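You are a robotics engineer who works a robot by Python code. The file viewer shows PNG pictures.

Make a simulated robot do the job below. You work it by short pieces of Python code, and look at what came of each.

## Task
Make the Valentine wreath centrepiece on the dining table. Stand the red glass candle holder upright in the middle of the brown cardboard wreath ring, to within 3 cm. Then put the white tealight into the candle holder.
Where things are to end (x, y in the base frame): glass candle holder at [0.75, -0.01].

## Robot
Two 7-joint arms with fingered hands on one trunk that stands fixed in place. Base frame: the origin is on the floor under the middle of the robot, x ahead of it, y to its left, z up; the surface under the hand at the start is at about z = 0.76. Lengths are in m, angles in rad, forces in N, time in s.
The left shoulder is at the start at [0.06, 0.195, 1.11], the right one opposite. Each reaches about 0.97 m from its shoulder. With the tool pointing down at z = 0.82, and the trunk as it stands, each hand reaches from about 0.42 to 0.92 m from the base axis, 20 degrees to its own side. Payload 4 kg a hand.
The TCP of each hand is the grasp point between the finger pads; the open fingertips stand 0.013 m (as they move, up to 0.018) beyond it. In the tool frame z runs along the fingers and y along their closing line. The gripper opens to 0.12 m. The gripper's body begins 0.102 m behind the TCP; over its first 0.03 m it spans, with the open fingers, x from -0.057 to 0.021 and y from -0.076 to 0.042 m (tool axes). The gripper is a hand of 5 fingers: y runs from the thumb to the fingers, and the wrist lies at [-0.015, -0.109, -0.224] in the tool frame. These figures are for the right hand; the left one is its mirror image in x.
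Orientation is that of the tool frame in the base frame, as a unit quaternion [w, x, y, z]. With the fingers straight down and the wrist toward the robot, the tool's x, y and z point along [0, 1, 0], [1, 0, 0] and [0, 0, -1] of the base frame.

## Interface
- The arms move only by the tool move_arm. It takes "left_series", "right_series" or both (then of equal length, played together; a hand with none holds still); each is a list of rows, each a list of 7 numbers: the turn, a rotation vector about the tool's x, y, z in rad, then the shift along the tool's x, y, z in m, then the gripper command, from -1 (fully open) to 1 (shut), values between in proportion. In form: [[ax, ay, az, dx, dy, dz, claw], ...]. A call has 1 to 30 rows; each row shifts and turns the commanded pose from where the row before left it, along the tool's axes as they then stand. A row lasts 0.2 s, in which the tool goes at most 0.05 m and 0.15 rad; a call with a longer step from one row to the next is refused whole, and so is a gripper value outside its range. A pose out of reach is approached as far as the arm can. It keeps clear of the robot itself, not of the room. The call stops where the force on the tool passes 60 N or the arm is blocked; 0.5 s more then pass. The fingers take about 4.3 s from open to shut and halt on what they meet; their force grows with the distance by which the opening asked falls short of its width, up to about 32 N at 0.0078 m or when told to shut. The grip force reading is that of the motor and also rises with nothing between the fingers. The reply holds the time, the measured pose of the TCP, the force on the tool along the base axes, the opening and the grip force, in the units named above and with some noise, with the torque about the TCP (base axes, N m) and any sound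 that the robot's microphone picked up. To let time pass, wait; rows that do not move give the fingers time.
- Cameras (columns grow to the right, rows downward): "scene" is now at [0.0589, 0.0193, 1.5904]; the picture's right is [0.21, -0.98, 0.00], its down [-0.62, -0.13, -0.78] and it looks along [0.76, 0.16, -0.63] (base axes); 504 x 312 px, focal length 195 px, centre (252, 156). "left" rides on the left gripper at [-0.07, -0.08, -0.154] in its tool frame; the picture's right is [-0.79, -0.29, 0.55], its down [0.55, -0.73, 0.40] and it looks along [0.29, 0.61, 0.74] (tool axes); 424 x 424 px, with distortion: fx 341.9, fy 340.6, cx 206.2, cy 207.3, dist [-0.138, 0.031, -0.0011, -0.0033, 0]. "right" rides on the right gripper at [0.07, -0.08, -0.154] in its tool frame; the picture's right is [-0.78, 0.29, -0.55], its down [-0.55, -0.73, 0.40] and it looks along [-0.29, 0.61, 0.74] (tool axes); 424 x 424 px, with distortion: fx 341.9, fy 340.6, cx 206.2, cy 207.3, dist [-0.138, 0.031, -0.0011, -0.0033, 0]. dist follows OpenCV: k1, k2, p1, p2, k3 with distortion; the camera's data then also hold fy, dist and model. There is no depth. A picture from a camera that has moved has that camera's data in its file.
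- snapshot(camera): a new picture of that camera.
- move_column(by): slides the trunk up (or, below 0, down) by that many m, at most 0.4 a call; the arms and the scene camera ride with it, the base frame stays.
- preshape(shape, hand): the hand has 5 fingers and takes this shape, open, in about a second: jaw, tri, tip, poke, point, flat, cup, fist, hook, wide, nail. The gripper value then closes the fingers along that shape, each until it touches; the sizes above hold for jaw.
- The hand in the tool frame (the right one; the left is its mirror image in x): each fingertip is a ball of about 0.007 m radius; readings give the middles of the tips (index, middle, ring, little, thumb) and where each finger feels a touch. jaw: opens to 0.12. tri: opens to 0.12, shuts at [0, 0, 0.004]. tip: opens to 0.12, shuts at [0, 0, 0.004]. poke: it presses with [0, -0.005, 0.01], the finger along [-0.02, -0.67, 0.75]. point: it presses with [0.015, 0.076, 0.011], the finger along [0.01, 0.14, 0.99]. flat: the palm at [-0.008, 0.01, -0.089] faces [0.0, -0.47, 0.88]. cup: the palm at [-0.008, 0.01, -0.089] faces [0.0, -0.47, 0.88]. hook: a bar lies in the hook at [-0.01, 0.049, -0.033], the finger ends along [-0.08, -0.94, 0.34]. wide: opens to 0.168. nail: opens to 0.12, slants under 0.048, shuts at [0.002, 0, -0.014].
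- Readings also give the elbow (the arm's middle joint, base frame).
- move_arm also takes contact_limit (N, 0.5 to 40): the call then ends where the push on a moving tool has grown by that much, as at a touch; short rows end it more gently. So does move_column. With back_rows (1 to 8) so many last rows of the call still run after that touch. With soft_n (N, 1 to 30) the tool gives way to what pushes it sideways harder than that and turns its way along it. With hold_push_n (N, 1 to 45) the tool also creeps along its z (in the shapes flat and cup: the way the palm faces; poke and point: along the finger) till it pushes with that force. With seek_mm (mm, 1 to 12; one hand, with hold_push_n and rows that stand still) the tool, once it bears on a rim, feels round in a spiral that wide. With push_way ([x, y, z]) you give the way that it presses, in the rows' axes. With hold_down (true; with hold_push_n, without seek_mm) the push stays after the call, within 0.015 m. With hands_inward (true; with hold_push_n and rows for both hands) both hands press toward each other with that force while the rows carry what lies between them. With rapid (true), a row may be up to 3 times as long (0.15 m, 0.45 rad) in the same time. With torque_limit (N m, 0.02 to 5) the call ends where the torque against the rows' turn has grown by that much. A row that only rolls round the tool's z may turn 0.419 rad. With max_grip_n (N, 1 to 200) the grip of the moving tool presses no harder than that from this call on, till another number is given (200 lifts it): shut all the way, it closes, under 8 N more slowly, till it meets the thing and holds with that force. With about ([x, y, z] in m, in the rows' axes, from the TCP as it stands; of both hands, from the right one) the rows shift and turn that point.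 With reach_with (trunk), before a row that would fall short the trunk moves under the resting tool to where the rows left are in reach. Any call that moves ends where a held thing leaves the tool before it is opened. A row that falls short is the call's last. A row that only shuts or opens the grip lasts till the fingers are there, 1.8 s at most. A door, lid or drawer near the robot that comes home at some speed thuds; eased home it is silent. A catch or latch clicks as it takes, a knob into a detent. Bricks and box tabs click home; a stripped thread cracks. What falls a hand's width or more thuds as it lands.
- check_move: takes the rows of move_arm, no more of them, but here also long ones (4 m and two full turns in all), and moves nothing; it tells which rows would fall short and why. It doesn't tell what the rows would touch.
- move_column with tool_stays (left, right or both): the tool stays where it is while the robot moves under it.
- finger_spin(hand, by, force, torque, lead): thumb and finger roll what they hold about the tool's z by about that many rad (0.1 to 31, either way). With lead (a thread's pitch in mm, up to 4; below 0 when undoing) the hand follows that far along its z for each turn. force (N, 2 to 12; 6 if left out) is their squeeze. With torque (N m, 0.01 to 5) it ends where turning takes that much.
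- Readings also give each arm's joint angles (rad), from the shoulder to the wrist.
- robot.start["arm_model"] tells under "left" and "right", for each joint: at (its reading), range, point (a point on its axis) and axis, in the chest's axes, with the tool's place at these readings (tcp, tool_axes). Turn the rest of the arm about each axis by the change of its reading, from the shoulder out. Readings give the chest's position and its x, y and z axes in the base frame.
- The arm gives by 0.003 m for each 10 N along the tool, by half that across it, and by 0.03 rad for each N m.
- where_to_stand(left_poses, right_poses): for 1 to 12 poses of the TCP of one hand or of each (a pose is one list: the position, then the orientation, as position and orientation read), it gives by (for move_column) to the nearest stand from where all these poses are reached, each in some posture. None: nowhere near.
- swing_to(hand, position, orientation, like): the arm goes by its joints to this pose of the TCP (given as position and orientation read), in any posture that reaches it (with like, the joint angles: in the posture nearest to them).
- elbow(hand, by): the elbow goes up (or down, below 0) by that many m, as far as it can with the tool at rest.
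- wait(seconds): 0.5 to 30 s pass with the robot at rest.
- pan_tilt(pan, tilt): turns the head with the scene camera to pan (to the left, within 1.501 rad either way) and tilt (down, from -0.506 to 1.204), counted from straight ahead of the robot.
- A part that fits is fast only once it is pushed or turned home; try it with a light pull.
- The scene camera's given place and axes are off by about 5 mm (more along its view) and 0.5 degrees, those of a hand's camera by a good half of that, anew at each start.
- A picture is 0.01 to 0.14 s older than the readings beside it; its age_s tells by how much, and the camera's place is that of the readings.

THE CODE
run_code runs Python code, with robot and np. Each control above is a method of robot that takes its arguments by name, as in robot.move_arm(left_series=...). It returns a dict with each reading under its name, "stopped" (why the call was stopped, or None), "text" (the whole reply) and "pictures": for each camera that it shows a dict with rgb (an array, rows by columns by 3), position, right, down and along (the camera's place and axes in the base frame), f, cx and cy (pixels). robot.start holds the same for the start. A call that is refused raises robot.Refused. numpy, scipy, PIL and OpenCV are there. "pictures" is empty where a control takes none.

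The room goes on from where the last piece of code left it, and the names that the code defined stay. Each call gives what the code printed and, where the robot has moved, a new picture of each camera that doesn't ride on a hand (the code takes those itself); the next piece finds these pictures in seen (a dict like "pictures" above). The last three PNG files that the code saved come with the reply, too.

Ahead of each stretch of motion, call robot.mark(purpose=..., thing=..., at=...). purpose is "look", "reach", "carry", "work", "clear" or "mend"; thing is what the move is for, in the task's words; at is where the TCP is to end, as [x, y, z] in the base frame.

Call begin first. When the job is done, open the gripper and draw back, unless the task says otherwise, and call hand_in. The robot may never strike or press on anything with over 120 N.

Request:
begin()

```text
The code runs in /workdir/runs/start0.
time_s: 0.0
left_position: [0.4853, 0.3302, 1.1107]
left_orientation: [-0.001, 0.708, 0.707, -0.001]
left_contact_force: [0.3, 0.1, -0.6]
left_moment: [0.03, -0.01, -0.01]
left_gripper_width: 0.1198
left_finger_force: 0.1
left_shape: jaw
left_fingertips: [[-0.0058, 0.0667, 0.005], [0.0109, 0.0668, 0.0053], [0.0286, 0.0685, 0.0], [0.0436, 0.0687, -0.0186], [-0.0002, -0.0668, 0.0015]]
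left_joint angles: [0.215, -0.192, 0.173, 2.206, -0.487, 0.494, 0.204]
left_elbow: [0.031, 0.3016, 1.4455]
right_position: [0.6467, -0.1005, 1.0523]
right_orientation: [0.0, 0.707, 0.708, -0.001]
right_contact_force: [-0.1, -0.1, 0.1]
right_moment: [0.01, 0.02, 0.04]
right_gripper_width: 0.1195
right_finger_force: 0.1
right_shape: jaw
right_fingertips: [[0.0061, 0.0673, 0.0055], [-0.0107, 0.0666, 0.0059], [-0.0285, 0.0681, 0.0006], [-0.0423, 0.0693, -0.018], [0.0005, -0.067, 0.0024]]
right_joint angles: [-0.637, 0.44, -0.36, 1.923, -0.934, 0.417, 1.028]
right_elbow: [0.2114, -0.2052, 1.4286]
trunk travel left (down, up): [-0.532, 0.058]
chest position: [0.0008, -0.0009, 1.1098]
chest axes: [[1.0, 0.0002, -0.0014], [-0.0002, 1.0, -0.0006], [0.0014, 0.0006, 1.0]]
head pan, tilt: [0.209, 0.679]
at 0 s; pictures: scene
```

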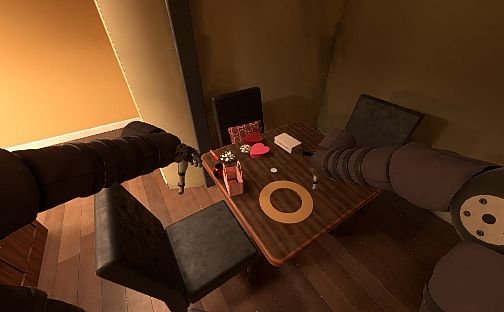

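```python
from PIL import Image
import cv2, json
print(robot.start.keys())
print(robot.start['arm_model'])
def save(p,name,crop=None,s=3):
    im=Image.fromarray(p['rgb'])
    if crop: im=im.crop(crop)
    im=im.resize((int(im.width*s),int(im.height*s)),Image.BICUBIC); im.save(name)
S=robot.snapshot(camera='scene')['pictures']['scene']
L=robot.snapshot(camera='left')['pictures']['left']
R=robot.snapshot(camera='right')['pictures']['right']
for p in (S,L,R): print({k:v for k,v in p.items() if k!='rgb'})
save(S,'s.png',(180,100,400,280),5)
save(L,'l.png',None,2);save(R,'r.png',None,2)
```

```text
dict_keys(['stopped', 'text', 'time_s', 'left_position', 'left_orientation', 'left_contact_force', 'left_moment', 'left_gripper_width', 'left_finger_force', 'left_shape', 'left_fingertips', 'left_joint angles', 'left_elbow', 'right_position', 'right_orientation', 'right_contact_force', 'right_moment', 'right_gripper_width', 'right_finger_force', 'right_shape', 'right_fingertips', 'right_joint angles', 'right_elbow', 'trunk travel left (down, up)', 'chest position', 'chest axes', 'head pan, tilt', 'pictures', 'arm_model'])
{'left': {'at': [0.21485, -0.19199, 0.17244, 2.20575, -0.48625, 0.49358, 0.2042], 'range': [[-2.25147, 2.25147], [-1.46608, 2.05949], [-2.56563, 2.56563], [0.03491, 2.56563], [-2.86234, 2.86234], [-2.00713, 2.00713], [-3.00197, 3.00197]], 'point': [[0.0586, 0.1371, -0.1557], [0.0584, 0.194, 0.0005], [0.0385, 0.2255, 0.0994], [0.0292, 0.3027, 0.3364], [0.1474, 0.3032, 0.3207], [0.3747, 0.3437, 0.227], [0.4169, 0.3438, 0.1712]], 'axis': [[-0.0014, 0.3424, 0.9396], [-0.2128, 0.9179, -0.3348], [0.1878, -0.2978, -0.936], [-0.0451, 0.9493, -0.3111], [-0.9013, 0.0956, 0.4225], [0.1614, 0.9792, 0.1228], [-0.6033, -0.0005, 0.7975]], 'slides': [False, False, False, False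, False, False, False], 'tcp': [0.4837, 0.3289, 0.0036], 'tool_axes': [[-0.0002, 1.0, 0.0005], [1.0, 0.0002, 0.0019], [0.0019, 0.0005, -1.0]]}, 'right': {'at': [-0.6367, 0.43982, -0.35989, 1.923, -0.93323, 0.41766, 1.0273], 'range': [[-2.25147, 2.25147], [-1.46608, 2.05949], [-2.56563, 2.56563], [0.03491, 2.56563], [-2.86234, 2.86234], [-2.00713, 2.00713], [-3.00197, 3.00197]], 'point': [[0.0586, -0.1382, -0.1558], [0.0584, -0.1953, 0.0003], [0.0944, -0.203, 0.0993], [0.2121, -0.208, 0.3192], [0.3171, -0.1668, 0.2803], [0.5342, -0.1167, 0.1689], [0.5764, -0.1166, 0.1131]], 'axis': [[0.0014, 0.3434, -0.9392], [-0.5949, 0.7552, 0.2753], [0.341, -0.073, 0.9372], [-0.3004, 0.9362, 0.1822], [0.7185, 0.3478, -0.6024], [-0.6829, 0.5171, -0.516], [0.6032, 0.0007, -0.7976]], 'slides': [False, False, False, False, False, False, False], 'tcp': [0.6432, -0.1015, -0.0546], 'tool_axes': [[-0.0004, 1.0, 0.0006], [1.0, 0.0004, 0.0017], [0.0017, 0.0006, -1.0]]}}
{'position': array([0.0589, 0.0193, 1.5904]), 'right': array([ 2.076e-01, -9.782e-01,  2.000e-04]), 'down': array([-0.6152, -0.1308, -0.7775]), 'along': array([ 0.7605,  0.1613, -0.6289]), 'f': 195.1, 'cx': 252.0, 'cy': 156.0, 'age_s': 0.019}
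{'position': array([0.4066, 0.2604, 1.264 ]), 'right': array([-0.2915, -0.7847, -0.5471]), 'down': array([-0.735 ,  0.5498, -0.397 ]), 'along': array([ 0.6123,  0.2863, -0.737 ]), 'f': 341.9, 'cx': 206.2, 'cy': 207.3, 'fy': 340.6, 'dist': array([-0.138 ,  0.031 , -0.0011, -0.0033,  0.    ]), 'model': 'radial', 'age_s': 0.02}
{'position': array([ 0.566 , -0.0303,  1.2062]), 'right': array([ 0.2908, -0.7847,  0.5475]), 'down': array([-0.7352, -0.5495, -0.397 ]), 'along': array([ 0.6122, -0.287 , -0.7367]), 'f': 341.9, 'cx': 206.2, 'cy': 207.3, 'fy': 340.6, 'dist': array([-0.138 ,  0.031 , -0.0011, -0.0033,  0.    ]), 'model': 'radial', 'age_s': 0.026}
at 0 s; pictures: s.png, l.png, r.png
```

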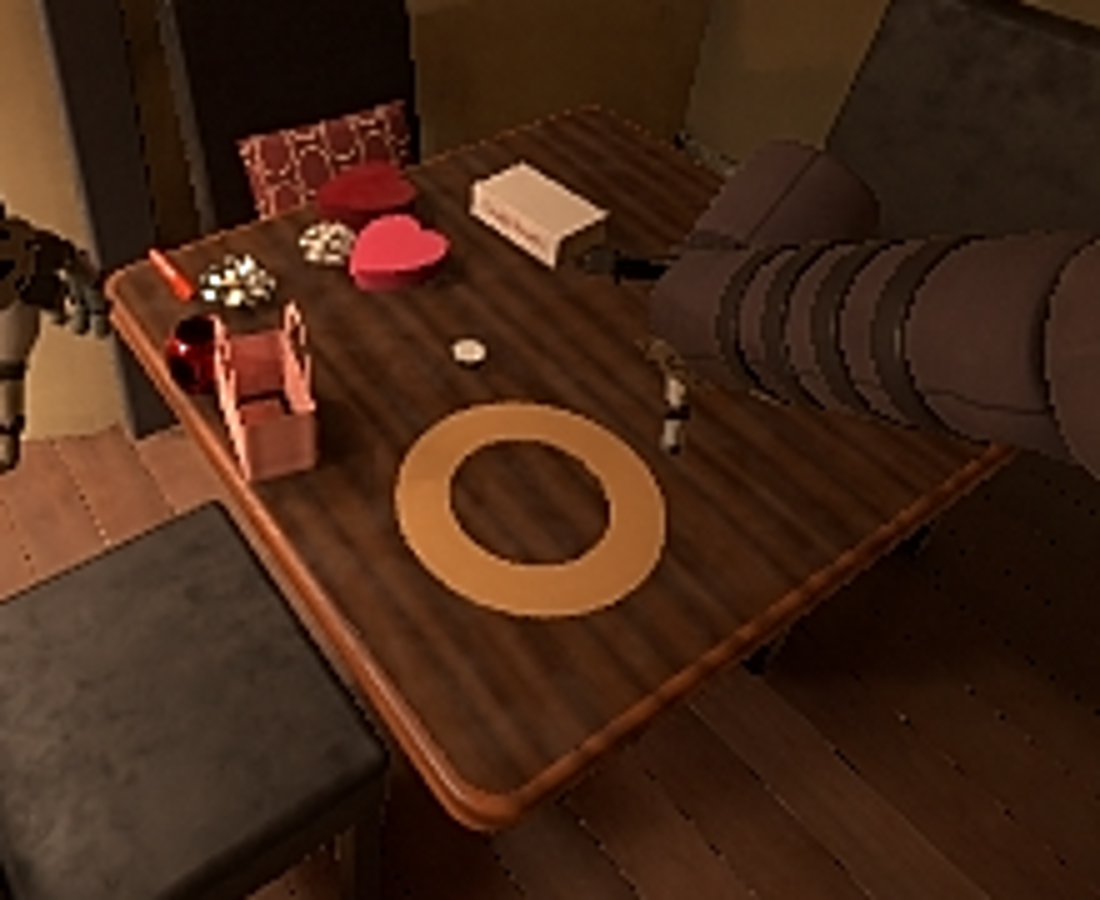

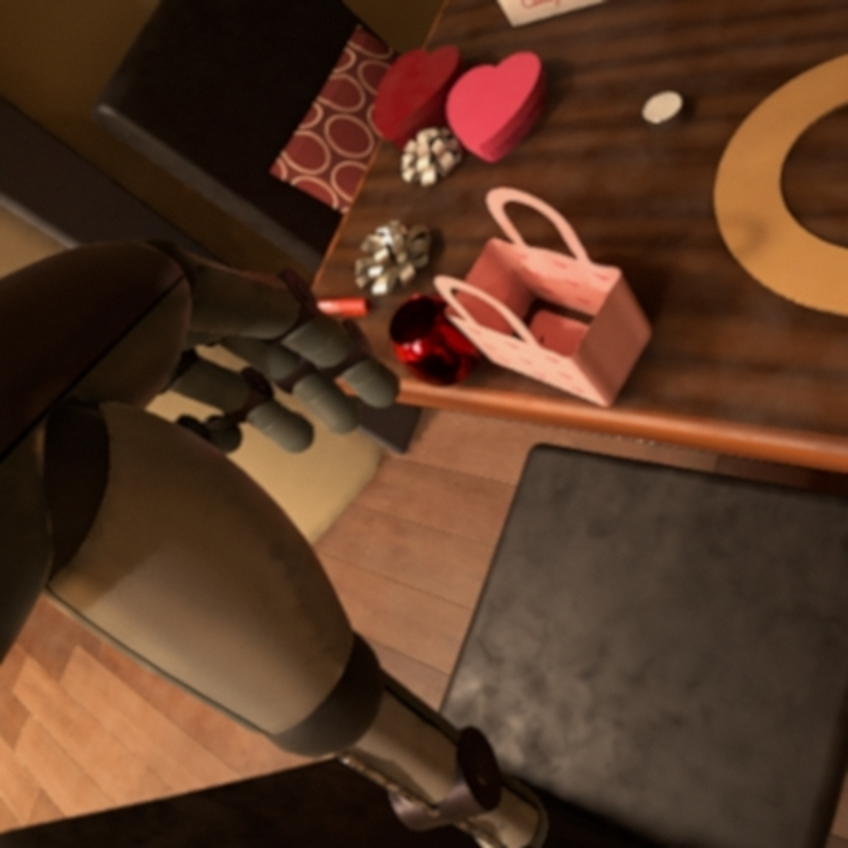

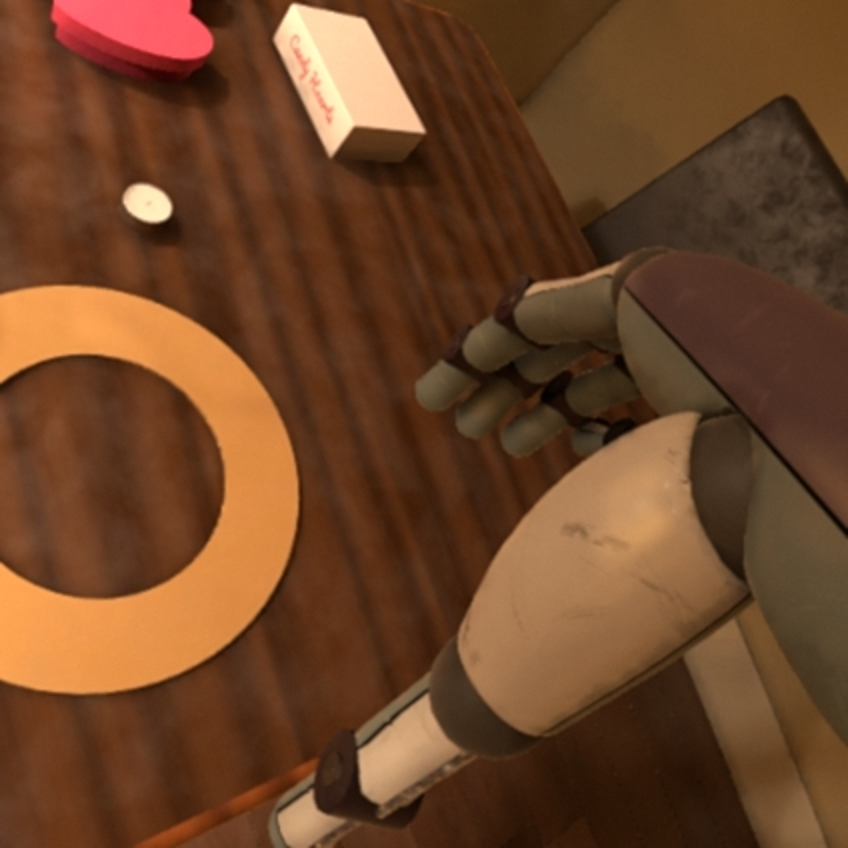

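```python
from scipy.spatial.transform import Rotation as Rot
def ray(p,u,v):
    if 'dist' in p:
        K=np.array([[p['f'],0,p['cx']],[0,p['fy'],p['cy']],[0,0,1]])
        x,y=cv2.undistortPointsIter(np.array([[[u,v]]],float),K,np.array(p['dist']),None,None,(3,100,1e-9))[0,0]
    else: x=(u-p['cx'])/p['f'];y=(v-p['cy'])/p['f']
    d=x*p['right']+y*p['down']+p['along']; return d/np.linalg.norm(d)
def onz(p,u,v,z):
    d=ray(p,u,v); return p['position']+d*(z-p['position'][2])/d[2]
def proj(p,X):
    X=np.atleast_2d(X)-p['position']
    c=np.stack([X@p['right'],X@p['down'],X@p['along']],1)
    x=c[:,0]/c[:,2];y=c[:,1]/c[:,2]
    if 'dist' in p:
        k1,k2,p1,p2,k3=p['dist'];r2=x*x+y*y;f=1+k1*r2+k2*r2**2+k3*r2**3
        x,y=x*f+2*p1*x*y+p2*(r2+2*x*x),y*f+p1*(r2+2*y*y)+2*p2*x*y
    return np.stack([p['cx']+p['f']*x,p['cy']+p.get('fy',p['f'])*y],1)
def tri(*obs):
    A=np.zeros((3,3));b=np.zeros(3)
    for p,u,v in obs:
        d=ray(p,u,v);M=np.eye(3)-np.outer(d,d);A+=M;b+=M@p['position']
    X=np.linalg.solve(A,b)
    return X,[np.round(proj(p,X)[0]-[u,v],1) for p,u,v in obs]
def avg(cam,n=6):
    ps=[robot.snapshot(camera=cam)['pictures'][cam] for i in range(n)]
    p=dict(ps[-1]);p['rgb']=np.mean([q['rgb'].astype(float) for q in ps],0).round().astype(np.uint8)
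    for k in('position','right','down','along'): p[k]=np.mean([q[k] for q in ps],0)
    return p
def gam(p,g=0.6):
    q=dict(p);q['rgb']=(255*(p['rgb']/255.)**g).astype(np.uint8);return q
S=avg('scene');L=avg('left');R=avg('right')
print('tealight',tri((S,180+469/5-.5,100+350/5-.5),(L,331,53),(R,73.5,101.3)))
print('ring',onz(S,180+530/5,100+502/5,0.76))
save(gam(S),'s.png',(200,140,260,200),15)
save(gam(L),'l.png',(170,90,330,220),6);save(gam(R),'r.png',(40,70,110,140),12)
```

```text
tealight (array([0.95964539, 0.07716152, 0.7638491 ]), [array([-0.4, -0.5]), array([2. , 1.5]), array([ 1.3, -0.6])])
ring [ 0.73561689 -0.02082587  0.76      ]
at 0 s; pictures: s.png, l.png, r.png
```

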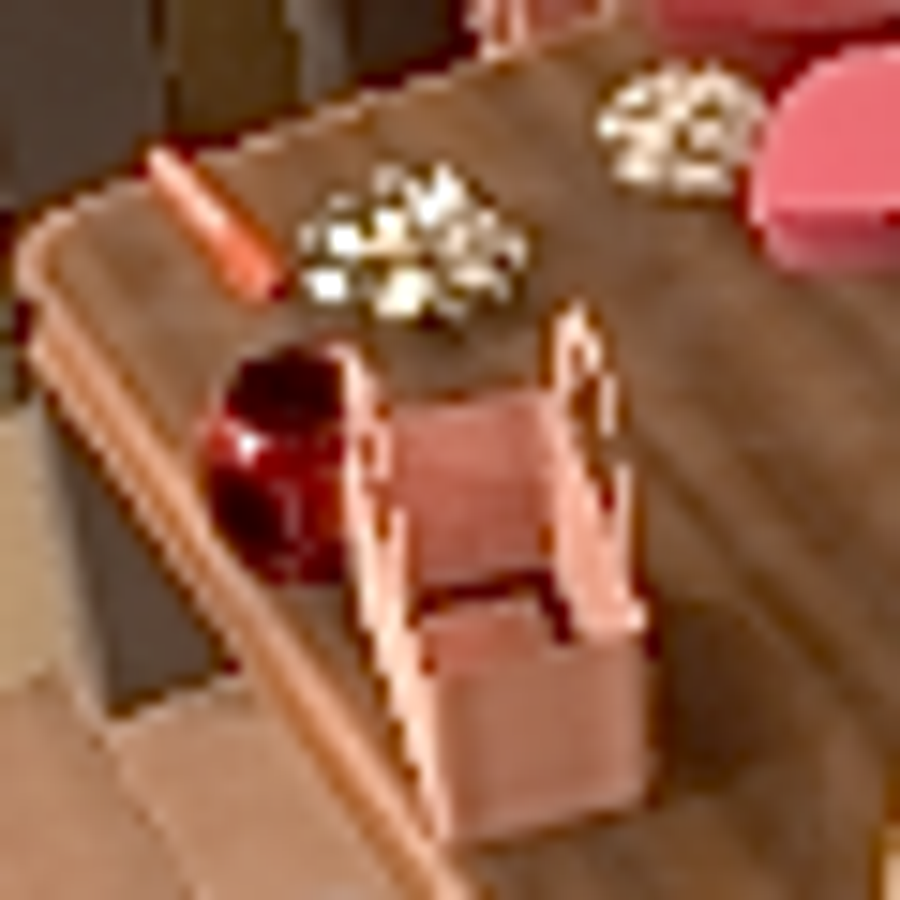

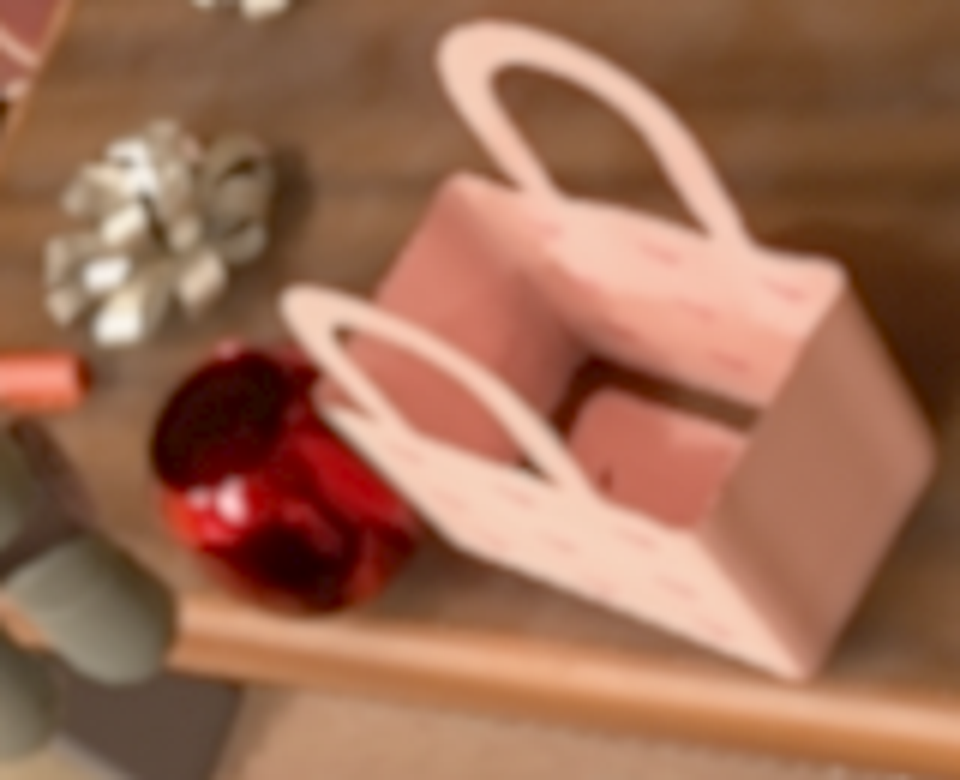

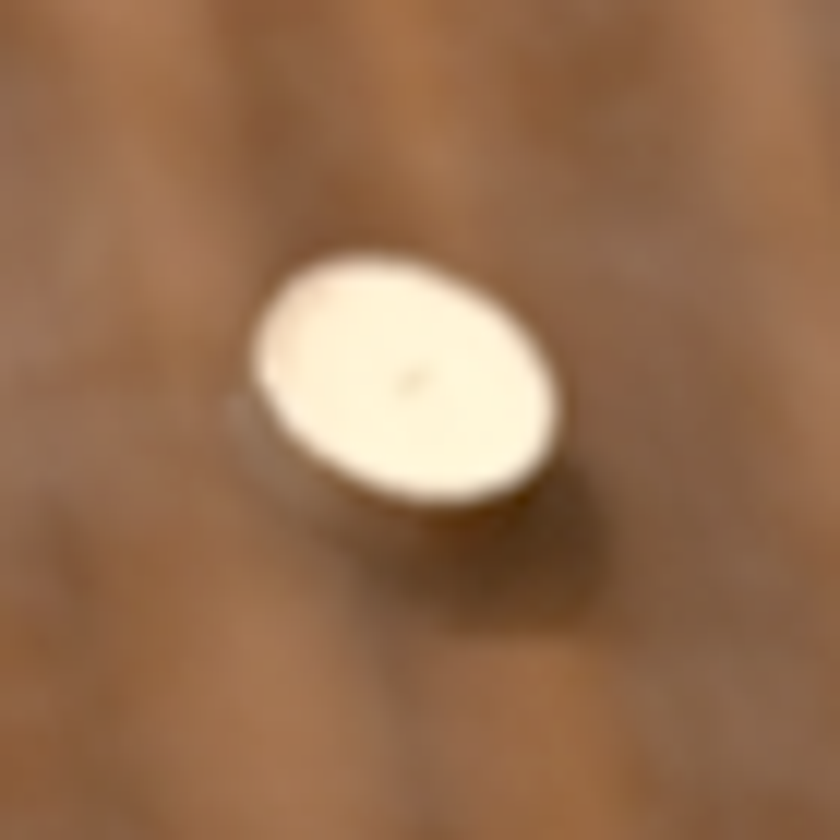

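```python
from scipy.optimize import least_squares
from scipy.ndimage import map_coordinates
def ringpts(p,c,z,r0,sign,w=0.035):
    im=p['rgb'][:,:,0].astype(float)*.5+p['rgb'][:,:,1]*.5
    out=[]
    for a in np.linspace(0,2*np.pi,90,endpoint=False):
        rs=np.linspace(r0-w,r0+w,141)
        P=np.stack([c[0]+rs*np.cos(a),c[1]+rs*np.sin(a),rs*0+z],1)
        uv=proj(p,P)
        if uv.min()<2 or uv[:,0].max()>im.shape[1]-3 or uv[:,1].max()>im.shape[0]-3: continue
        v=map_coordinates(im,[uv[:,1],uv[:,0]],order=3)
        g=np.gradient(v)*sign;i=g.argmax()
        out.append(uv[i])
    return np.array(out)
data={}
for n,p in (('S',S),('L',L),('R',R)):
    data[n]=(p,ringpts(p,(.74,-.015),.76,.095,1,.028),ringpts(p,(.74,-.015),.76,.155,-1,.028))
    for z in (.74,.75,.76,.77):
        Pi=np.array([onz(p,*uv,z)[:2] for uv in data[n][1]]);Po=np.array([onz(p,*uv,z)[:2] for uv in data[n][2]])
        f=lambda x:np.r_[np.linalg.norm(Pi-x[:2],axis=1)-x[2],np.linalg.norm(Po-x[:2],axis=1)-x[3]]
        r=least_squares(f,[.75,0,.1,.15],loss='soft_l1',f_scale=.001)
        print(n,z,len(Pi),len(Po),r.x.round(4),np.median(abs(r.fun)).round(4))
sS=lambda x,y:(S,200+x/15-.5,140+y/15-.5)
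sL=lambda x,y:(L,170+x/6-.5,90+y/6-.5)
for n,a,b in [('mouth',(298,388),(220,418)),('bag near left bottom',(450,838),(802,678)),('bag near right bottom',(645,800),(935,460)),('near right top',(638,620),(840,268)),('near left top',(425,660),(700,540)),('far right top',(545,395),(460,178)),('far left top',(365,420),(318,395)),('handle r',(572,312),(470,30)),('handle l',(345,350),(292,293)),('bow',(410,245),(160,235)),('candle end',(262,285),(80,383))]:
    print(n,tri(sS(*a),sL(*b)))
```

```text
S 0.74 90 90 [ 0.7587 -0.0172  0.0861  0.1445] 0.0007
S 0.75 90 90 [ 0.7505 -0.0168  0.0851  0.1428] 0.0007
S 0.76 90 90 [ 0.7423 -0.0164  0.0841  0.1411] 0.0007
S 0.77 90 90 [ 0.734  -0.0159  0.083   0.1394] 0.0007
L 0.74 23 35 [ 0.7659 -0.022   0.0897  0.1493] 0.0003
L 0.75 23 35 [ 0.7591 -0.0166  0.088   0.1465] 0.0003
L 0.76 23 35 [ 0.7522 -0.0112  0.0863  0.1436] 0.0003
L 0.77 23 35 [ 0.7453 -0.0058  0.0845  0.1408] 0.0003
R 0.74 59 55 [ 0.7555 -0.0143  0.0884  0.1474] 0.0003
R 0.75 59 55 [ 0.7514 -0.0146  0.0865  0.1442] 0.0003
R 0.76 59 55 [ 0.7473 -0.015   0.0846  0.141 ] 0.0003
R 0.77 59 55 [ 0.7433 -0.0153  0.0827  0.1379] 0.0003
mouth (array([0.90790089, 0.40685438, 0.78281436]), [array([ 0.1, -0.6]), array([1.1, 1.3])])
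bag near left bottom (array([0.73406548, 0.29244075, 0.72401787]), [array([-0.,  0.]), array([ 0., -0.])])
bag near right bottom (array([0.76880213, 0.22410208, 0.72583964]), [array([ 0.2, -0.4]), array([0.3, 1.3])])
near right top (array([0.75981802, 0.22110569, 0.83551359]), [array([ 0.2, -0.6]), array([0.9, 1.9])])
near left top (array([0.71586922, 0.28807288, 0.83955639]), [array([-0.2,  0.3]), array([-0.2, -1. ])])
far right top (array([0.88072635, 0.29060025, 0.82696609]), [array([ 0. , -0.9]), array([2. , 2.2])])
far left top (array([0.89421517, 0.37354584, 0.78034347]), [array([ 0. , -0.2]), array([0.4, 0.5])])
handle r (array([0.82850503, 0.2615994 , 0.91556754]), [array([-0. , -0.7]), array([1.7, 1.6])])
handle l (array([0.79743212, 0.33674759, 0.90915864]), [array([ 0. , -0.5]), array([1.2, 1.3])])
bow (array([1.04642284, 0.40643551, 0.75073143]), [array([-0.1, -0.6]), array([1.5, 1. ])])
candle end (array([0.99959155, 0.46015212, 0.7552511 ]), [array([-0.1, -0.6]), array([1.4, 1. ])])
at 0 s; pictures: none, as the robot has not moved
```

```python
ZT=.753
for n,a,b,zs in [('mouth',(298,388),(220,418),(.81,.82,.83,.84)),('bag near left bottom',(450,838),(802,678),(ZT,)),('bag near right bottom',(645,800),(935,460),(ZT,)),('bag far left bottom',(375,620),(455,548),(ZT,)),('near right top',(638,620),(840,268),(.84,.85,.86)),('near left top',(425,660),(700,540),(.84,.85,.86)),('far right top',(545,395),(460,178),(.85,.86)),('far left top',(365,420),(318,395),(.85,.86)),('handle r',(572,312),(470,30),(.92,.94)),('handle l',(345,350),(292,293),(.92,.94)),('bow',(410,245),(160,235),(.775,)),('candle end',(262,285),(80,383),(.763,)),('holder ctr',(305,470),(285,475),(.79,))]:
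    for z in zs: print(n,onz(*sS(*a),z).round(3),onz(*sL(*b),z).round(3))
def ortho(p,z,x0,x1,y0,y1,res=.0005):
    xs=np.arange(x1,x0,-res);ys=np.arange(y1,y0,-res)
    X,Y=np.meshgrid(xs,ys,indexing='ij')
    uv=proj(p,np.stack([X.ravel(),Y.ravel(),X.ravel()*0+z],1)).reshape(*X.shape,2).astype(np.float32)
    im=cv2.remap(p['rgb'],uv[...,0],uv[...,1],cv2.INTER_CUBIC)
    st=.05 if x1-x0>.2 else .01
    for x in np.arange(np.ceil(x0/st)*st,x1,st):
        r=int((x1-x)/res);im[r,::3]=(0,255,0);cv2.putText(im,'%.2f'%x,(2,r-2),0,.4,(255,255,0))
    for y in np.arange(np.ceil(y0/st)*st,y1,st):
        c=min(int((y1-y)/res),im.shape[1]-1);im[::3,c]=(0,255,0);cv2.putText(im,'%.2f'%y,(c+2,12),0,.4,(255,255,0))
    return im
Image.fromarray(ortho(gam(L),ZT,.621,1.15,.0,.55,.0006)).save('o.png')
Image.fromarray(ortho(gam(R),ZT+.015,.901,1.0,.03,.13,.00015)).save('o2.png')
save(gam(L,.45),'l.png',(188,140,248,200),15)
```

```text
mouth [0.874 0.393 0.81 ] [0.884 0.399 0.81 ]
mouth [0.864 0.388 0.82 ] [0.874 0.396 0.82 ]
mouth [0.854 0.383 0.83 ] [0.863 0.393 0.83 ]
mouth [0.843 0.378 0.84 ] [0.853 0.39  0.84 ]
bag near left bottom [0.712 0.283 0.753] [0.716 0.291 0.753]
bag near right bottom [0.744 0.218 0.753] [0.753 0.225 0.753]
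bag far left bottom [0.81  0.344 0.753] [0.829 0.362 0.753]
near right top [0.751 0.22  0.84 ] [0.76  0.221 0.84 ]
near right top [0.742 0.217 0.85 ] [0.752 0.222 0.85 ]
near right top [0.733 0.215 0.86 ] [0.744 0.223 0.86 ]
near left top [0.717 0.288 0.84 ] [0.714 0.289 0.84 ]
near left top [0.709 0.284 0.85 ] [0.707 0.288 0.85 ]
near left top [0.7  0.28 0.86] [0.699 0.287 0.86 ]
far right top [0.848 0.281 0.85 ] [0.863 0.29  0.85 ]
far right top [0.838 0.277 0.86 ] [0.852 0.289 0.86 ]
far left top [0.821 0.343 0.85 ] [0.826 0.357 0.85 ]
far left top [0.81  0.338 0.86 ] [0.815 0.355 0.86 ]
handle r [0.818 0.258 0.92 ] [0.829 0.262 0.92 ]
handle r [0.795 0.251 0.94 ] [0.804 0.262 0.94 ]
handle l [0.782 0.331 0.92 ] [0.789 0.335 0.92 ]
handle l [0.76  0.321 0.94 ] [0.767 0.331 0.94 ]
bow [1.012 0.393 0.775] [1.022 0.402 0.775]
candle end [0.985 0.453 0.763] [0.996 0.459 0.763]
holder ctr [0.849 0.383 0.79 ] [0.865 0.393 0.79 ]
at 0 s; pictures: o.png, o2.png, l.png
```

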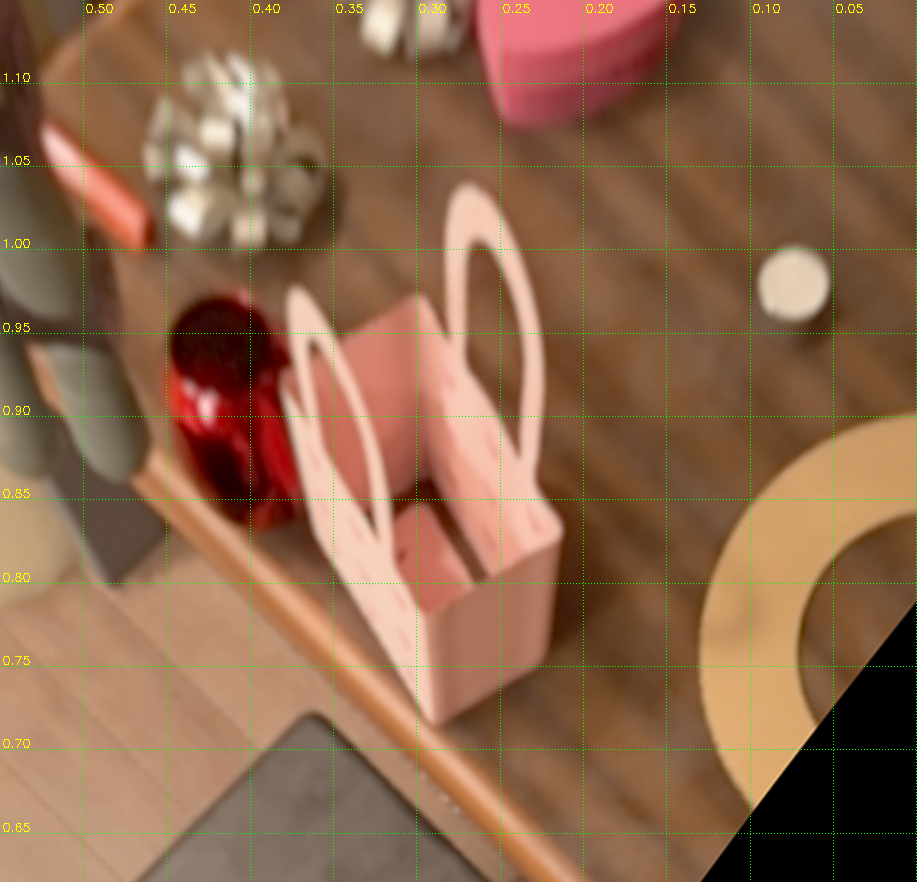

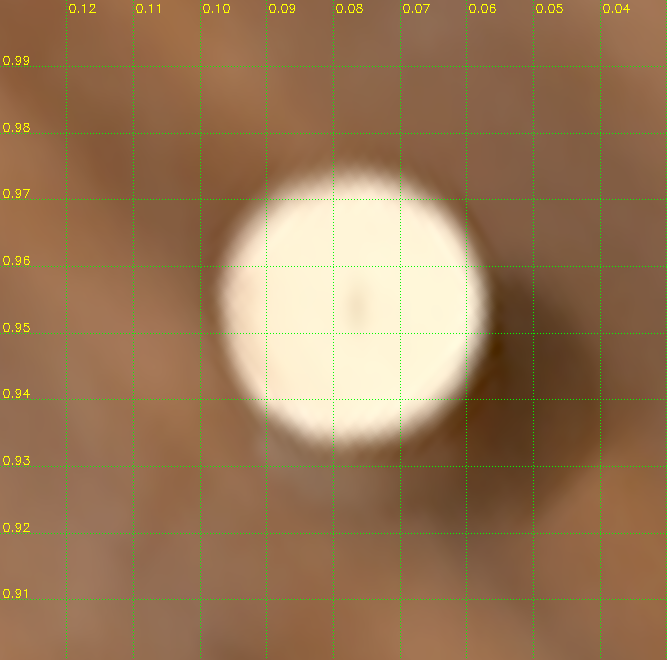

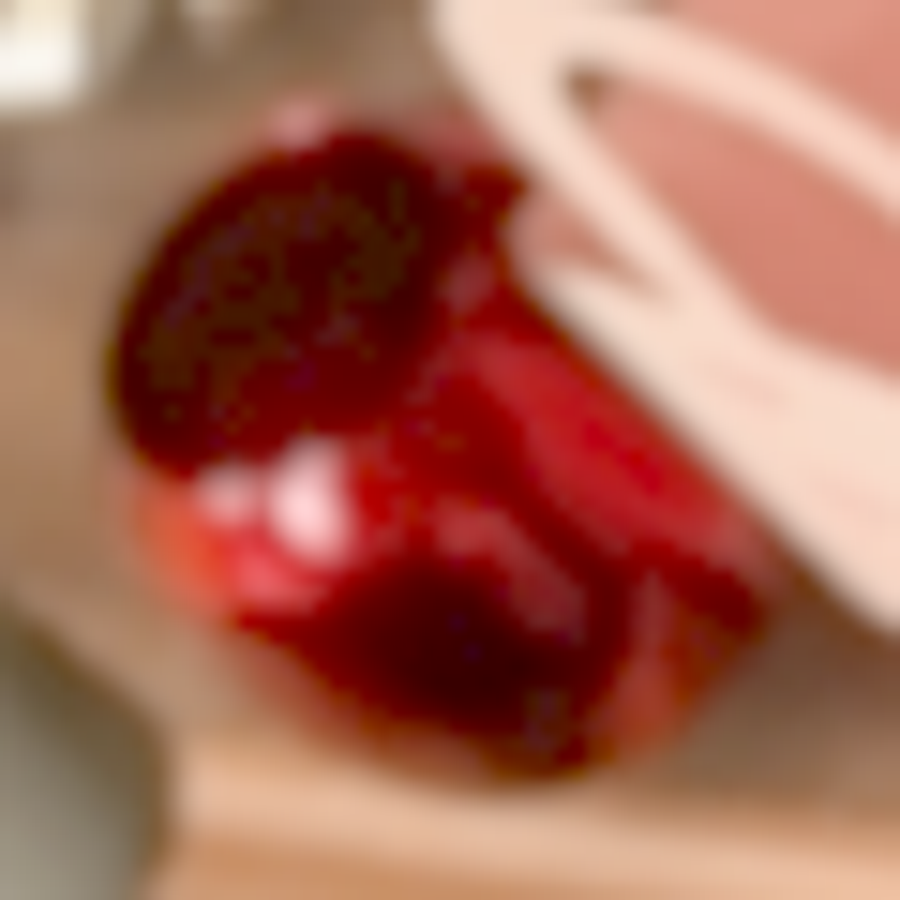

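```python
save(gam(S),'s.png',(60,130,300,312),4)
print(tri((S,180+217/5-.5,100+502/5-.5),(L,267.5,222.5)))
for z in (.45,.5):
    print([onz(S,u,v,z).round(2) for u,v in [(223,201),(257,252),(190,300),(165,228)]])
for z in (.85,.9,.95,1.0):
    print([onz(S,u,v,z).round(2) for u,v in [(95,187),(105,187),(97,275),(110,268)]])
def Rt(yaw,ty,tx=0):
    # yaw: heading of tool y; ty: lean about closing line (tool z toward +x tool); tx: closing line pitch (fingers up)
    a=np.radians(yaw);y=np.array([np.cos(a),np.sin(a),0]);z=np.array([0,0,-1.]);x=np.cross(y,z)
    R0=np.stack([x,y,z],1)
    return R0@Rot.from_euler('x',-tx,degrees=True).as_matrix()@Rot.from_euler('y',ty,degrees=True).as_matrix()
def quat(Rm):
    q=Rot.from_matrix(Rm).as_quat();return [q[3],q[0],q[1],q[2]]
def mat(q): return Rot.from_quat([q[1],q[2],q[3],q[0]]).as_matrix()
def pose(p,Rm): return [float(v) for v in list(p)+quat(Rm)]
W=np.array([.015,-.109,-.224]);CAM=np.array([-.07,-.08,-.154])
for name,p,opts in [('holder',np.array([.865,.393,.795]),[(-30,15,0),(-30,20,0),(-30,20,5),(-40,25,0),(-40,30,0),(-40,25,5),(-45,35,0)]),('tea',np.array([.955,.077,.765]),[(-60,40,0),(-60,45,0),(-65,50,0),(-65,55,0),(-65,60,0),(-55,40,5),(-60,45,5),(-60,50,5),(45,-40,0),(50,-45,0),(50,-50,0)])]:
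    for o in opts:
        Rm=Rt(*o);w=p+Rm@W
        r=robot.where_to_stand(left_poses=[pose(p,Rm)])
        print(name,o,'wrist',w.round(3),np.linalg.norm((w-[.06,.194,0])[:2]).round(3),'cam',(p+Rm@CAM).round(3),r['text'][:150])
```

```text
(array([0.95008946, 0.43654504, 0.38062165]), [array([ 0.2, -0.1]), array([-0. ,  0.5])])
[array([0.89, 0.41, 0.45]), array([0.58, 0.1 , 0.45]), array([0.29, 0.38, 0.45]), array([0.61, 0.7 , 0.45])]
[array([0.85, 0.39, 0.5 ]), array([0.56, 0.1 , 0.5 ]), array([0.28, 0.36, 0.5 ]), array([0.58, 0.67, 0.5 ])]
[array([0.55, 0.93, 0.85]), array([0.56, 0.88, 0.85]), array([0.21, 0.6 , 0.85]), array([0.24, 0.57, 0.85])]
[array([0.51, 0.87, 0.9 ]), array([0.52, 0.82, 0.9 ]), array([0.2 , 0.56, 0.9 ]), array([0.22, 0.53, 0.9 ])]
[array([0.48, 0.81, 0.95]), array([0.49, 0.77, 0.95]), array([0.19, 0.52, 0.95]), array([0.21, 0.49, 0.95])]
[array([0.45, 0.75, 1.  ]), array([0.46, 0.71, 1.  ]), array([0.18, 0.48, 1.  ]), array([0.2 , 0.46, 1.  ])]
holder (-30, 15, 0) wrist [0.749 0.41  1.015] 0.722 cam [0.742 0.34  0.926] by: None
holder (-30, 20, 0) wrist [0.739 0.393 1.011] 0.708 cam [0.736 0.33  0.916] by: None
holder (-30, 20, 5) wrist [0.723 0.403 1.   ] 0.695 cam [0.728 0.336 0.908] by: None
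holder (-40, 25, 0) wrist [0.729 0.401 1.004] 0.701 cam [0.721 0.346 0.905] by: None
holder (-40, 30, 0) wrist [0.718 0.387 0.996] 0.686 cam [0.715 0.339 0.893] by: -0.1
holder (-40, 25, 5) wrist [0.716 0.412 0.994] 0.691 cam [0.714 0.352 0.898] by: None
holder (-45, 35, 0) wrist [0.706 0.388 0.987] 0.674 cam [0.705 0.347 0.881] by: -0.1
tea (-60, 40, 0) wrist [0.786 0.105 0.946] 0.731 cam [0.783 0.07  0.838] by: None
tea (-60, 45, 0) wrist [0.773 0.098 0.934] 0.719 cam [0.778 0.067 0.824] by: None
tea (-65, 50, 0) wrist [0.762 0.107 0.92 ] 0.707 cam [0.773 0.081 0.81 ] by: None
tea (-65, 55, 0) wrist [0.75  0.102 0.906] 0.697 cam [0.77  0.079 0.796] by: None
tea (-65, 60, 0) wrist [0.74  0.097 0.89 ] 0.687 cam [0.769 0.078 0.781] by: None
tea (-55, 40, 5) wrist [0.775 0.103 0.936] 0.721 cam [0.781 0.06  0.831] by: None
tea (-60, 45, 5) wrist [0.765 0.11  0.924] 0.71 cam [0.775 0.071 0.817] by: None
tea (-60, 50, 5) wrist [0.754 0.102 0.91 ] 0.7 cam [0.772 0.068 0.803] by: None
tea (45, -40, 0) wrist [0.768 0.11  0.927] 0.713 cam [0.866 0.053 0.928] by: None
tea (50, -45, 0) wrist [0.755 0.102 0.913] 0.702 cam [0.858 0.054 0.923] by: None
tea (50, -50, 0) wrist [0.746 0.11  0.897] 0.691 cam [0.848 0.063 0.918] by: None
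at 0 s; pictures: scene, s.png
```

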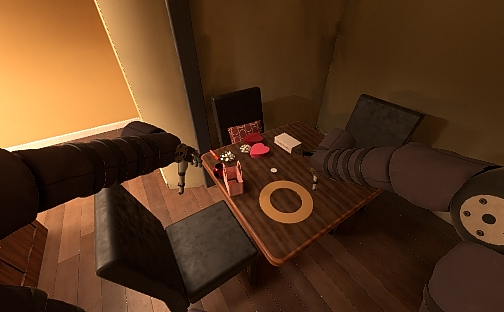

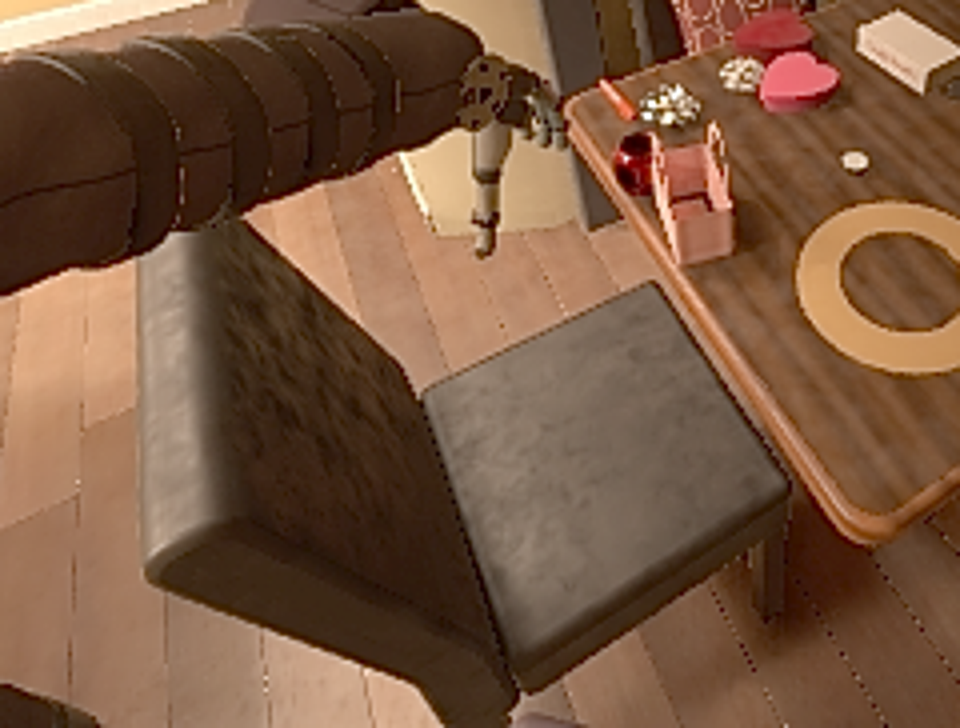

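```python
AM=robot.start['arm_model']
def fk(q,side='left',chest=np.array([0,0,1.11])):
    m=AM[side];Rm=np.eye(3);t=np.zeros(3);pts=[];axs=[]
    for i in range(7):
        p=np.array(m['point'][i]);a=np.array(m['axis'][i]);a/=np.linalg.norm(a)
        pts.append(Rm@p+t+chest);axs.append(Rm@a)
        Ri=Rot.from_rotvec(a*(q[i]-m['at'][i])).as_matrix()
        t=t+Rm@(p-Ri@p);Rm=Rm@Ri
    return Rm@np.array(m['tcp'])+t+chest,Rm@np.array(m['tool_axes']).T,np.array(pts),np.array(axs)
def ik(p,Rm,q0,side='left',cz=1.11,w=1e-3):
    rg=np.array(AM[side]['range']);q0=np.clip(q0,rg[:,0]+1e-3,rg[:,1]-1e-3)
    def f(q):
        a,b,_,_=fk(q,side,np.array([0,0,cz]))
        return np.r_[a-p,.2*Rot.from_matrix(b@Rm.T).as_rotvec(),w*(q-q0)]
    r=least_squares(f,q0,bounds=(rg[:,0],rg[:,1]))
    return r.x,np.linalg.norm(r.fun[:6])
q0=np.array(AM['left']['at'])
for q5 in (-2.8,-2,-1.5,-1,0,1,1.5,2):
    o=[]
    for q4 in (.035,.1,.2,.3,.4,.5,.6,.8):
        q=q0.copy();q[3]=q4;q[4]=q5;pts=fk(q)[2];o.append(round(np.linalg.norm(pts[5]-pts[1]),3))
    print(q5,o)
def rowto(p0,R0,p1,R1,g):
    return [float(v) for v in list(Rot.from_matrix(R0.T@R1).as_rotvec())+list(R0.T@(np.array(p1)-p0))+[g]]
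st=robot.start
pL=np.array(st['left_position']);RL=mat(st['left_orientation'])
for name,p,opts in [('holder',np.array([.865,.393,.795+.1]),[(-30,20,0),(-40,25,0),(-40,30,0)]),('tea',np.array([.955,.077,.765+.19]),[(-60,45,0),(-65,55,0),(-65,60,0),(-60,50,5),(50,-45,0),(50,-50,0),(-7,0,30),(-7,0,35),(-7,0,40)])]:
    for o in opts:
        r=robot.check_move(left_series=[rowto(pL,RL,p,Rt(*o),-1)])
        w=p+Rt(*o)@W
        print(name,o,np.linalg.norm((w-[.06,.194,1.11])).round(3),r['text'])
```

```text
-2.8 [np.float64(0.711), np.float64(0.713), np.float64(0.715), np.float64(0.715), np.float64(0.714), np.float64(0.711), np.float64(0.706), np.float64(0.691)]
-2 [np.float64(0.711), np.float64(0.715), np.float64(0.719), np.float64(0.721), np.float64(0.721), np.float64(0.72), np.float64(0.717), np.float64(0.705)]
-1.5 [np.float64(0.711), np.float64(0.715), np.float64(0.719), np.float64(0.722), np.float64(0.722), np.float64(0.721), np.float64(0.718), np.float64(0.707)]
-1 [np.float64(0.711), np.float64(0.715), np.float64(0.718), np.float64(0.72), np.float64(0.721), np.float64(0.719), np.float64(0.716), np.float64(0.703)]
0 [np.float64(0.71), np.float64(0.712), np.float64(0.713), np.float64(0.712), np.float64(0.71), np.float64(0.706), np.float64(0.7), np.float64(0.683)]
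1 [np.float64(0.709), np.float64(0.709), np.float64(0.707), np.float64(0.704), np.float64(0.699), np.float64(0.692), np.float64(0.683), np.float64(0.661)]
1.5 [np.float64(0.709), np.float64(0.709), np.float64(0.706), np.float64(0.703), np.float64(0.697), np.float64(0.69), np.float64(0.68), np.float64(0.657)]
2 [np.float64(0.709), np.float64(0.709), np.float64(0.707), np.float64(0.703), np.float64(0.698), np.float64(0.691), np.float64(0.682), np.float64(0.659)]
holder (-30, 20, 0) 0.708 every row is in reach
left fingertips at the last pose, as now bent (base frame): [[0.922, 0.356, 0.891], [0.93, 0.37, 0.896], [0.938, 0.382, 0.907], [0.943, 0.388, 0.929], [0.808, 0.427, 0.895]]
holder (-40, 25, 0) 0.701 every row is in reach
left fingertips at the last pose, as now bent (base frame): [[0.915, 0.347, 0.89], [0.925, 0.359, 0.898], [0.934, 0.369, 0.909], [0.939, 0.373, 0.932], [0.815, 0.437, 0.895]]
holder (-40, 30, 0) 0.686 every row is in reach
left fingertips at the last pose, as now bent (base frame): [[0.916, 0.348, 0.89], [0.925, 0.359, 0.899], [0.934, 0.368, 0.911], [0.937, 0.37, 0.935], [0.815, 0.437, 0.895]]
tea (-60, 45, 0) 0.719 every row is in reach
left fingertips at the last pose, as now bent (base frame): [[0.989, 0.019, 0.95], [1.0, 0.025, 0.962], [1.008, 0.028, 0.977], [1.006, 0.026, 1.001], [0.924, 0.136, 0.956]]
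tea (-65, 55, 0) 0.697 every row is in reach
left fingertips at the last pose, as now bent (base frame): [[0.985, 0.017, 0.95], [0.994, 0.021, 0.964], [1.0, 0.022, 0.981], [0.995, 0.019, 1.003], [0.929, 0.138, 0.956]]
tea (-65, 60, 0) 0.687 every row is in reach
left fingertips at the last pose, as now bent (base frame): [[0.986, 0.017, 0.95], [0.994, 0.021, 0.965], [0.998, 0.021, 0.982], [0.991, 0.017, 1.004], [0.93, 0.139, 0.956]]
tea (-60, 50, 5) 0.7 every row is in reach
left fingertips at the last pose, as now bent (base frame): [[0.99, 0.019, 0.956], [0.999, 0.025, 0.969], [1.005, 0.029, 0.985], [1.001, 0.028, 1.008], [0.924, 0.136, 0.95]]
tea (50, -45, 0) 0.702 every row is in reach
left fingertips at the last pose, as now bent (base frame): [[1.005, 0.124, 0.958], [0.996, 0.131, 0.946], [0.985, 0.142, 0.938], [0.968, 0.158, 0.94], [0.914, 0.025, 0.956]]
tea (50, -50, 0) 0.692 every row is in reach
left fingertips at the last pose, as now bent (base frame): [[1.005, 0.124, 0.959], [0.997, 0.131, 0.946], [0.986, 0.141, 0.936], [0.969, 0.157, 0.936], [0.915, 0.025, 0.956]]
tea (-7, 0, 30) 0.696 every row is in reach
left fingertips at the last pose, as now bent (base frame): [[1.016, 0.064, 0.987], [1.018, 0.081, 0.987], [1.018, 0.098, 0.992], [1.012, 0.114, 1.008], [0.9, 0.084, 0.922]]
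tea (-7, 0, 35) 0.686 every row is in reach
left fingertips at the last pose, as now bent (base frame): [[1.013, 0.064, 0.992], [1.015, 0.081, 0.992], [1.015, 0.098, 0.997], [1.007, 0.114, 1.012], [0.903, 0.084, 0.917]]
tea (-7, 0, 40) 0.677 every row is in reach
left fingertips at the last pose, as now bent (base frame): [[1.01, 0.065, 0.997], [1.012, 0.081, 0.997], [1.011, 0.099, 1.001], [1.002, 0.115, 1.016], [0.907, 0.083, 0.913]]
at 0 s; pictures: scene
```

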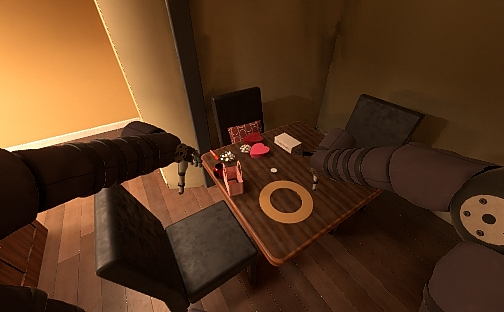

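```python
print(proj(S,R['position']),np.linalg.norm(R['position']-S['position']))
save(gam(S),'s.png',(285,125,365,200),10)
NL,NR,FR,FL=[np.array(v) for v in [(0.714,0.290),(0.753,0.224),(0.863,0.290),(0.828,0.360)]]
bag=[]
for a,b in ((NL,NR),(NR,FR),(FR,FL),(FL,NL)):
    for s in np.linspace(0,1,20):
        for z in np.linspace(ZT,.855,15): bag.append(np.r_[a+(b-a)*s,z])
for a,b in ((NL+[-.003,.005],FL+[-.003,.005]),(NR,FR)):
    for t in np.linspace(0,np.pi,40): bag.append(np.r_[(a+b)/2+(b-a)*.32*np.cos(t),.855+.09*np.sin(t)**.6])
bag=np.array(bag)
def handpts(w):
    h=w/2+.007;o=[]
    def seg(n,a,b,ra,rb):
        for s in np.linspace(0,1,6): o.append((n,np.array(a)*(1-s)+np.array(b)*s,ra*(1-s)+rb*s))
    seg('index',(-.006,h,.005),(-.01,h+.004,-.04),.008,.011);seg('index',(-.01,h+.004,-.04),(-.013,.035,-.085),.011,.013)
    seg('palm',(-.011,.035,-.085),(-.005,-.03,-.12),.014,.02)
    seg('thumb',(0,-.04,-.11),(0,-h,-.05),.022,.013);seg('thumb',(0,-h,-.05),(0,-h,0),.012,.008)
    seg('wrist',(.015,-.05,-.145),W,.04,.05);seg('cam',CAM,(0,-.07,-.17),.02,.015)
    return o
def clear(p,Rm,w,obs):
    d={}
    for n,a,r in handpts(w):
        d[n]=min(d.get(n,9),round(float(np.linalg.norm(obs-(p+Rm@a),axis=1).min()-r),3))
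    return d
H=np.array([.865,.393,.795]);res=[]
for yaw in range(-60,-10,5):
    for ty in range(0,40,5):
        for tx in (0,5,10,15):
            Rm=Rt(yaw,ty,tx);wd=np.linalg.norm(H+Rm@W-[.06,.194,.98])
            if wd<.704:
                c=clear(H,Rm,.105,bag);res.append((min(c.values()),yaw,ty,tx,round(wd,3),c))
for tx in (0,5,10,15):
    for r in sorted([r for r in res if r[3]==tx],key=lambda r:-r[0])[:4]: print(r)
```

```text
[[300.42773223 153.86878817]] 0.6381380806690665
(-0.001, -40, 25, 0, np.float64(0.701), {'index': 0.008, 'palm': -0.001, 'thumb': 0.009, 'wrist': 0.002, 'cam': 0.019})
(-0.005, -50, 30, 0, np.float64(0.695), {'index': -0.005, 'palm': -0.004, 'thumb': 0.015, 'wrist': 0.007, 'cam': 0.043})
(-0.005, -35, 25, 0, np.float64(0.697), {'index': 0.012, 'palm': -0.005, 'thumb': 0.004, 'wrist': -0.003, 'cam': 0.006})
(-0.007, -55, 30, 0, np.float64(0.701), {'index': -0.007, 'palm': -0.006, 'thumb': 0.021, 'wrist': 0.013, 'cam': 0.053})
(0.006, -35, 20, 5, np.float64(0.701), {'index': 0.018, 'palm': 0.006, 'thumb': 0.016, 'wrist': 0.013, 'cam': 0.02})
(0.003, -45, 25, 5, np.float64(0.698), {'index': 0.005, 'palm': 0.003, 'thumb': 0.021, 'wrist': 0.016, 'cam': 0.041})
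(0.003, -30, 20, 5, np.float64(0.696), {'index': 0.021, 'palm': 0.003, 'thumb': 0.011, 'wrist': 0.007, 'cam': 0.007})
(-0.0, -40, 25, 5, np.float64(0.691), {'index': 0.008, 'palm': -0.0, 'thumb': 0.015, 'wrist': 0.01, 'cam': 0.027})
(0.013, -30, 15, 10, np.float64(0.698), {'index': 0.026, 'palm': 0.013, 'thumb': 0.024, 'wrist': 0.023, 'cam': 0.022})
(0.01, -40, 20, 10, np.float64(0.698), {'index': 0.015, 'palm': 0.01, 'thumb': 0.028, 'wrist': 0.026, 'cam': 0.041})
(0.01, -25, 15, 10, np.float64(0.691), {'index': 0.028, 'palm': 0.01, 'thumb': 0.018, 'wrist': 0.017, 'cam': 0.01})
(0.007, -35, 20, 10, np.float64(0.69), {'index': 0.017, 'palm': 0.007, 'thumb': 0.022, 'wrist': 0.02, 'cam': 0.028})
(0.024, -20, 5, 15, np.float64(0.697), {'index': 0.038, 'palm': 0.025, 'thumb': 0.033, 'wrist': 0.037, 'cam': 0.024})
(0.023, -30, 10, 15, np.float64(0.702), {'index': 0.029, 'palm': 0.023, 'thumb': 0.036, 'wrist': 0.039, 'cam': 0.039})
(0.022, -15, 0, 15, np.float64(0.7), {'index': 0.044, 'palm': 0.031, 'thumb': 0.037, 'wrist': 0.042, 'cam': 0.022})
(0.02, -25, 10, 15, np.float64(0.692), {'index': 0.031, 'palm': 0.02, 'thumb': 0.03, 'wrist': 0.033, 'cam': 0.026})
at 0 s; pictures: s.png
```

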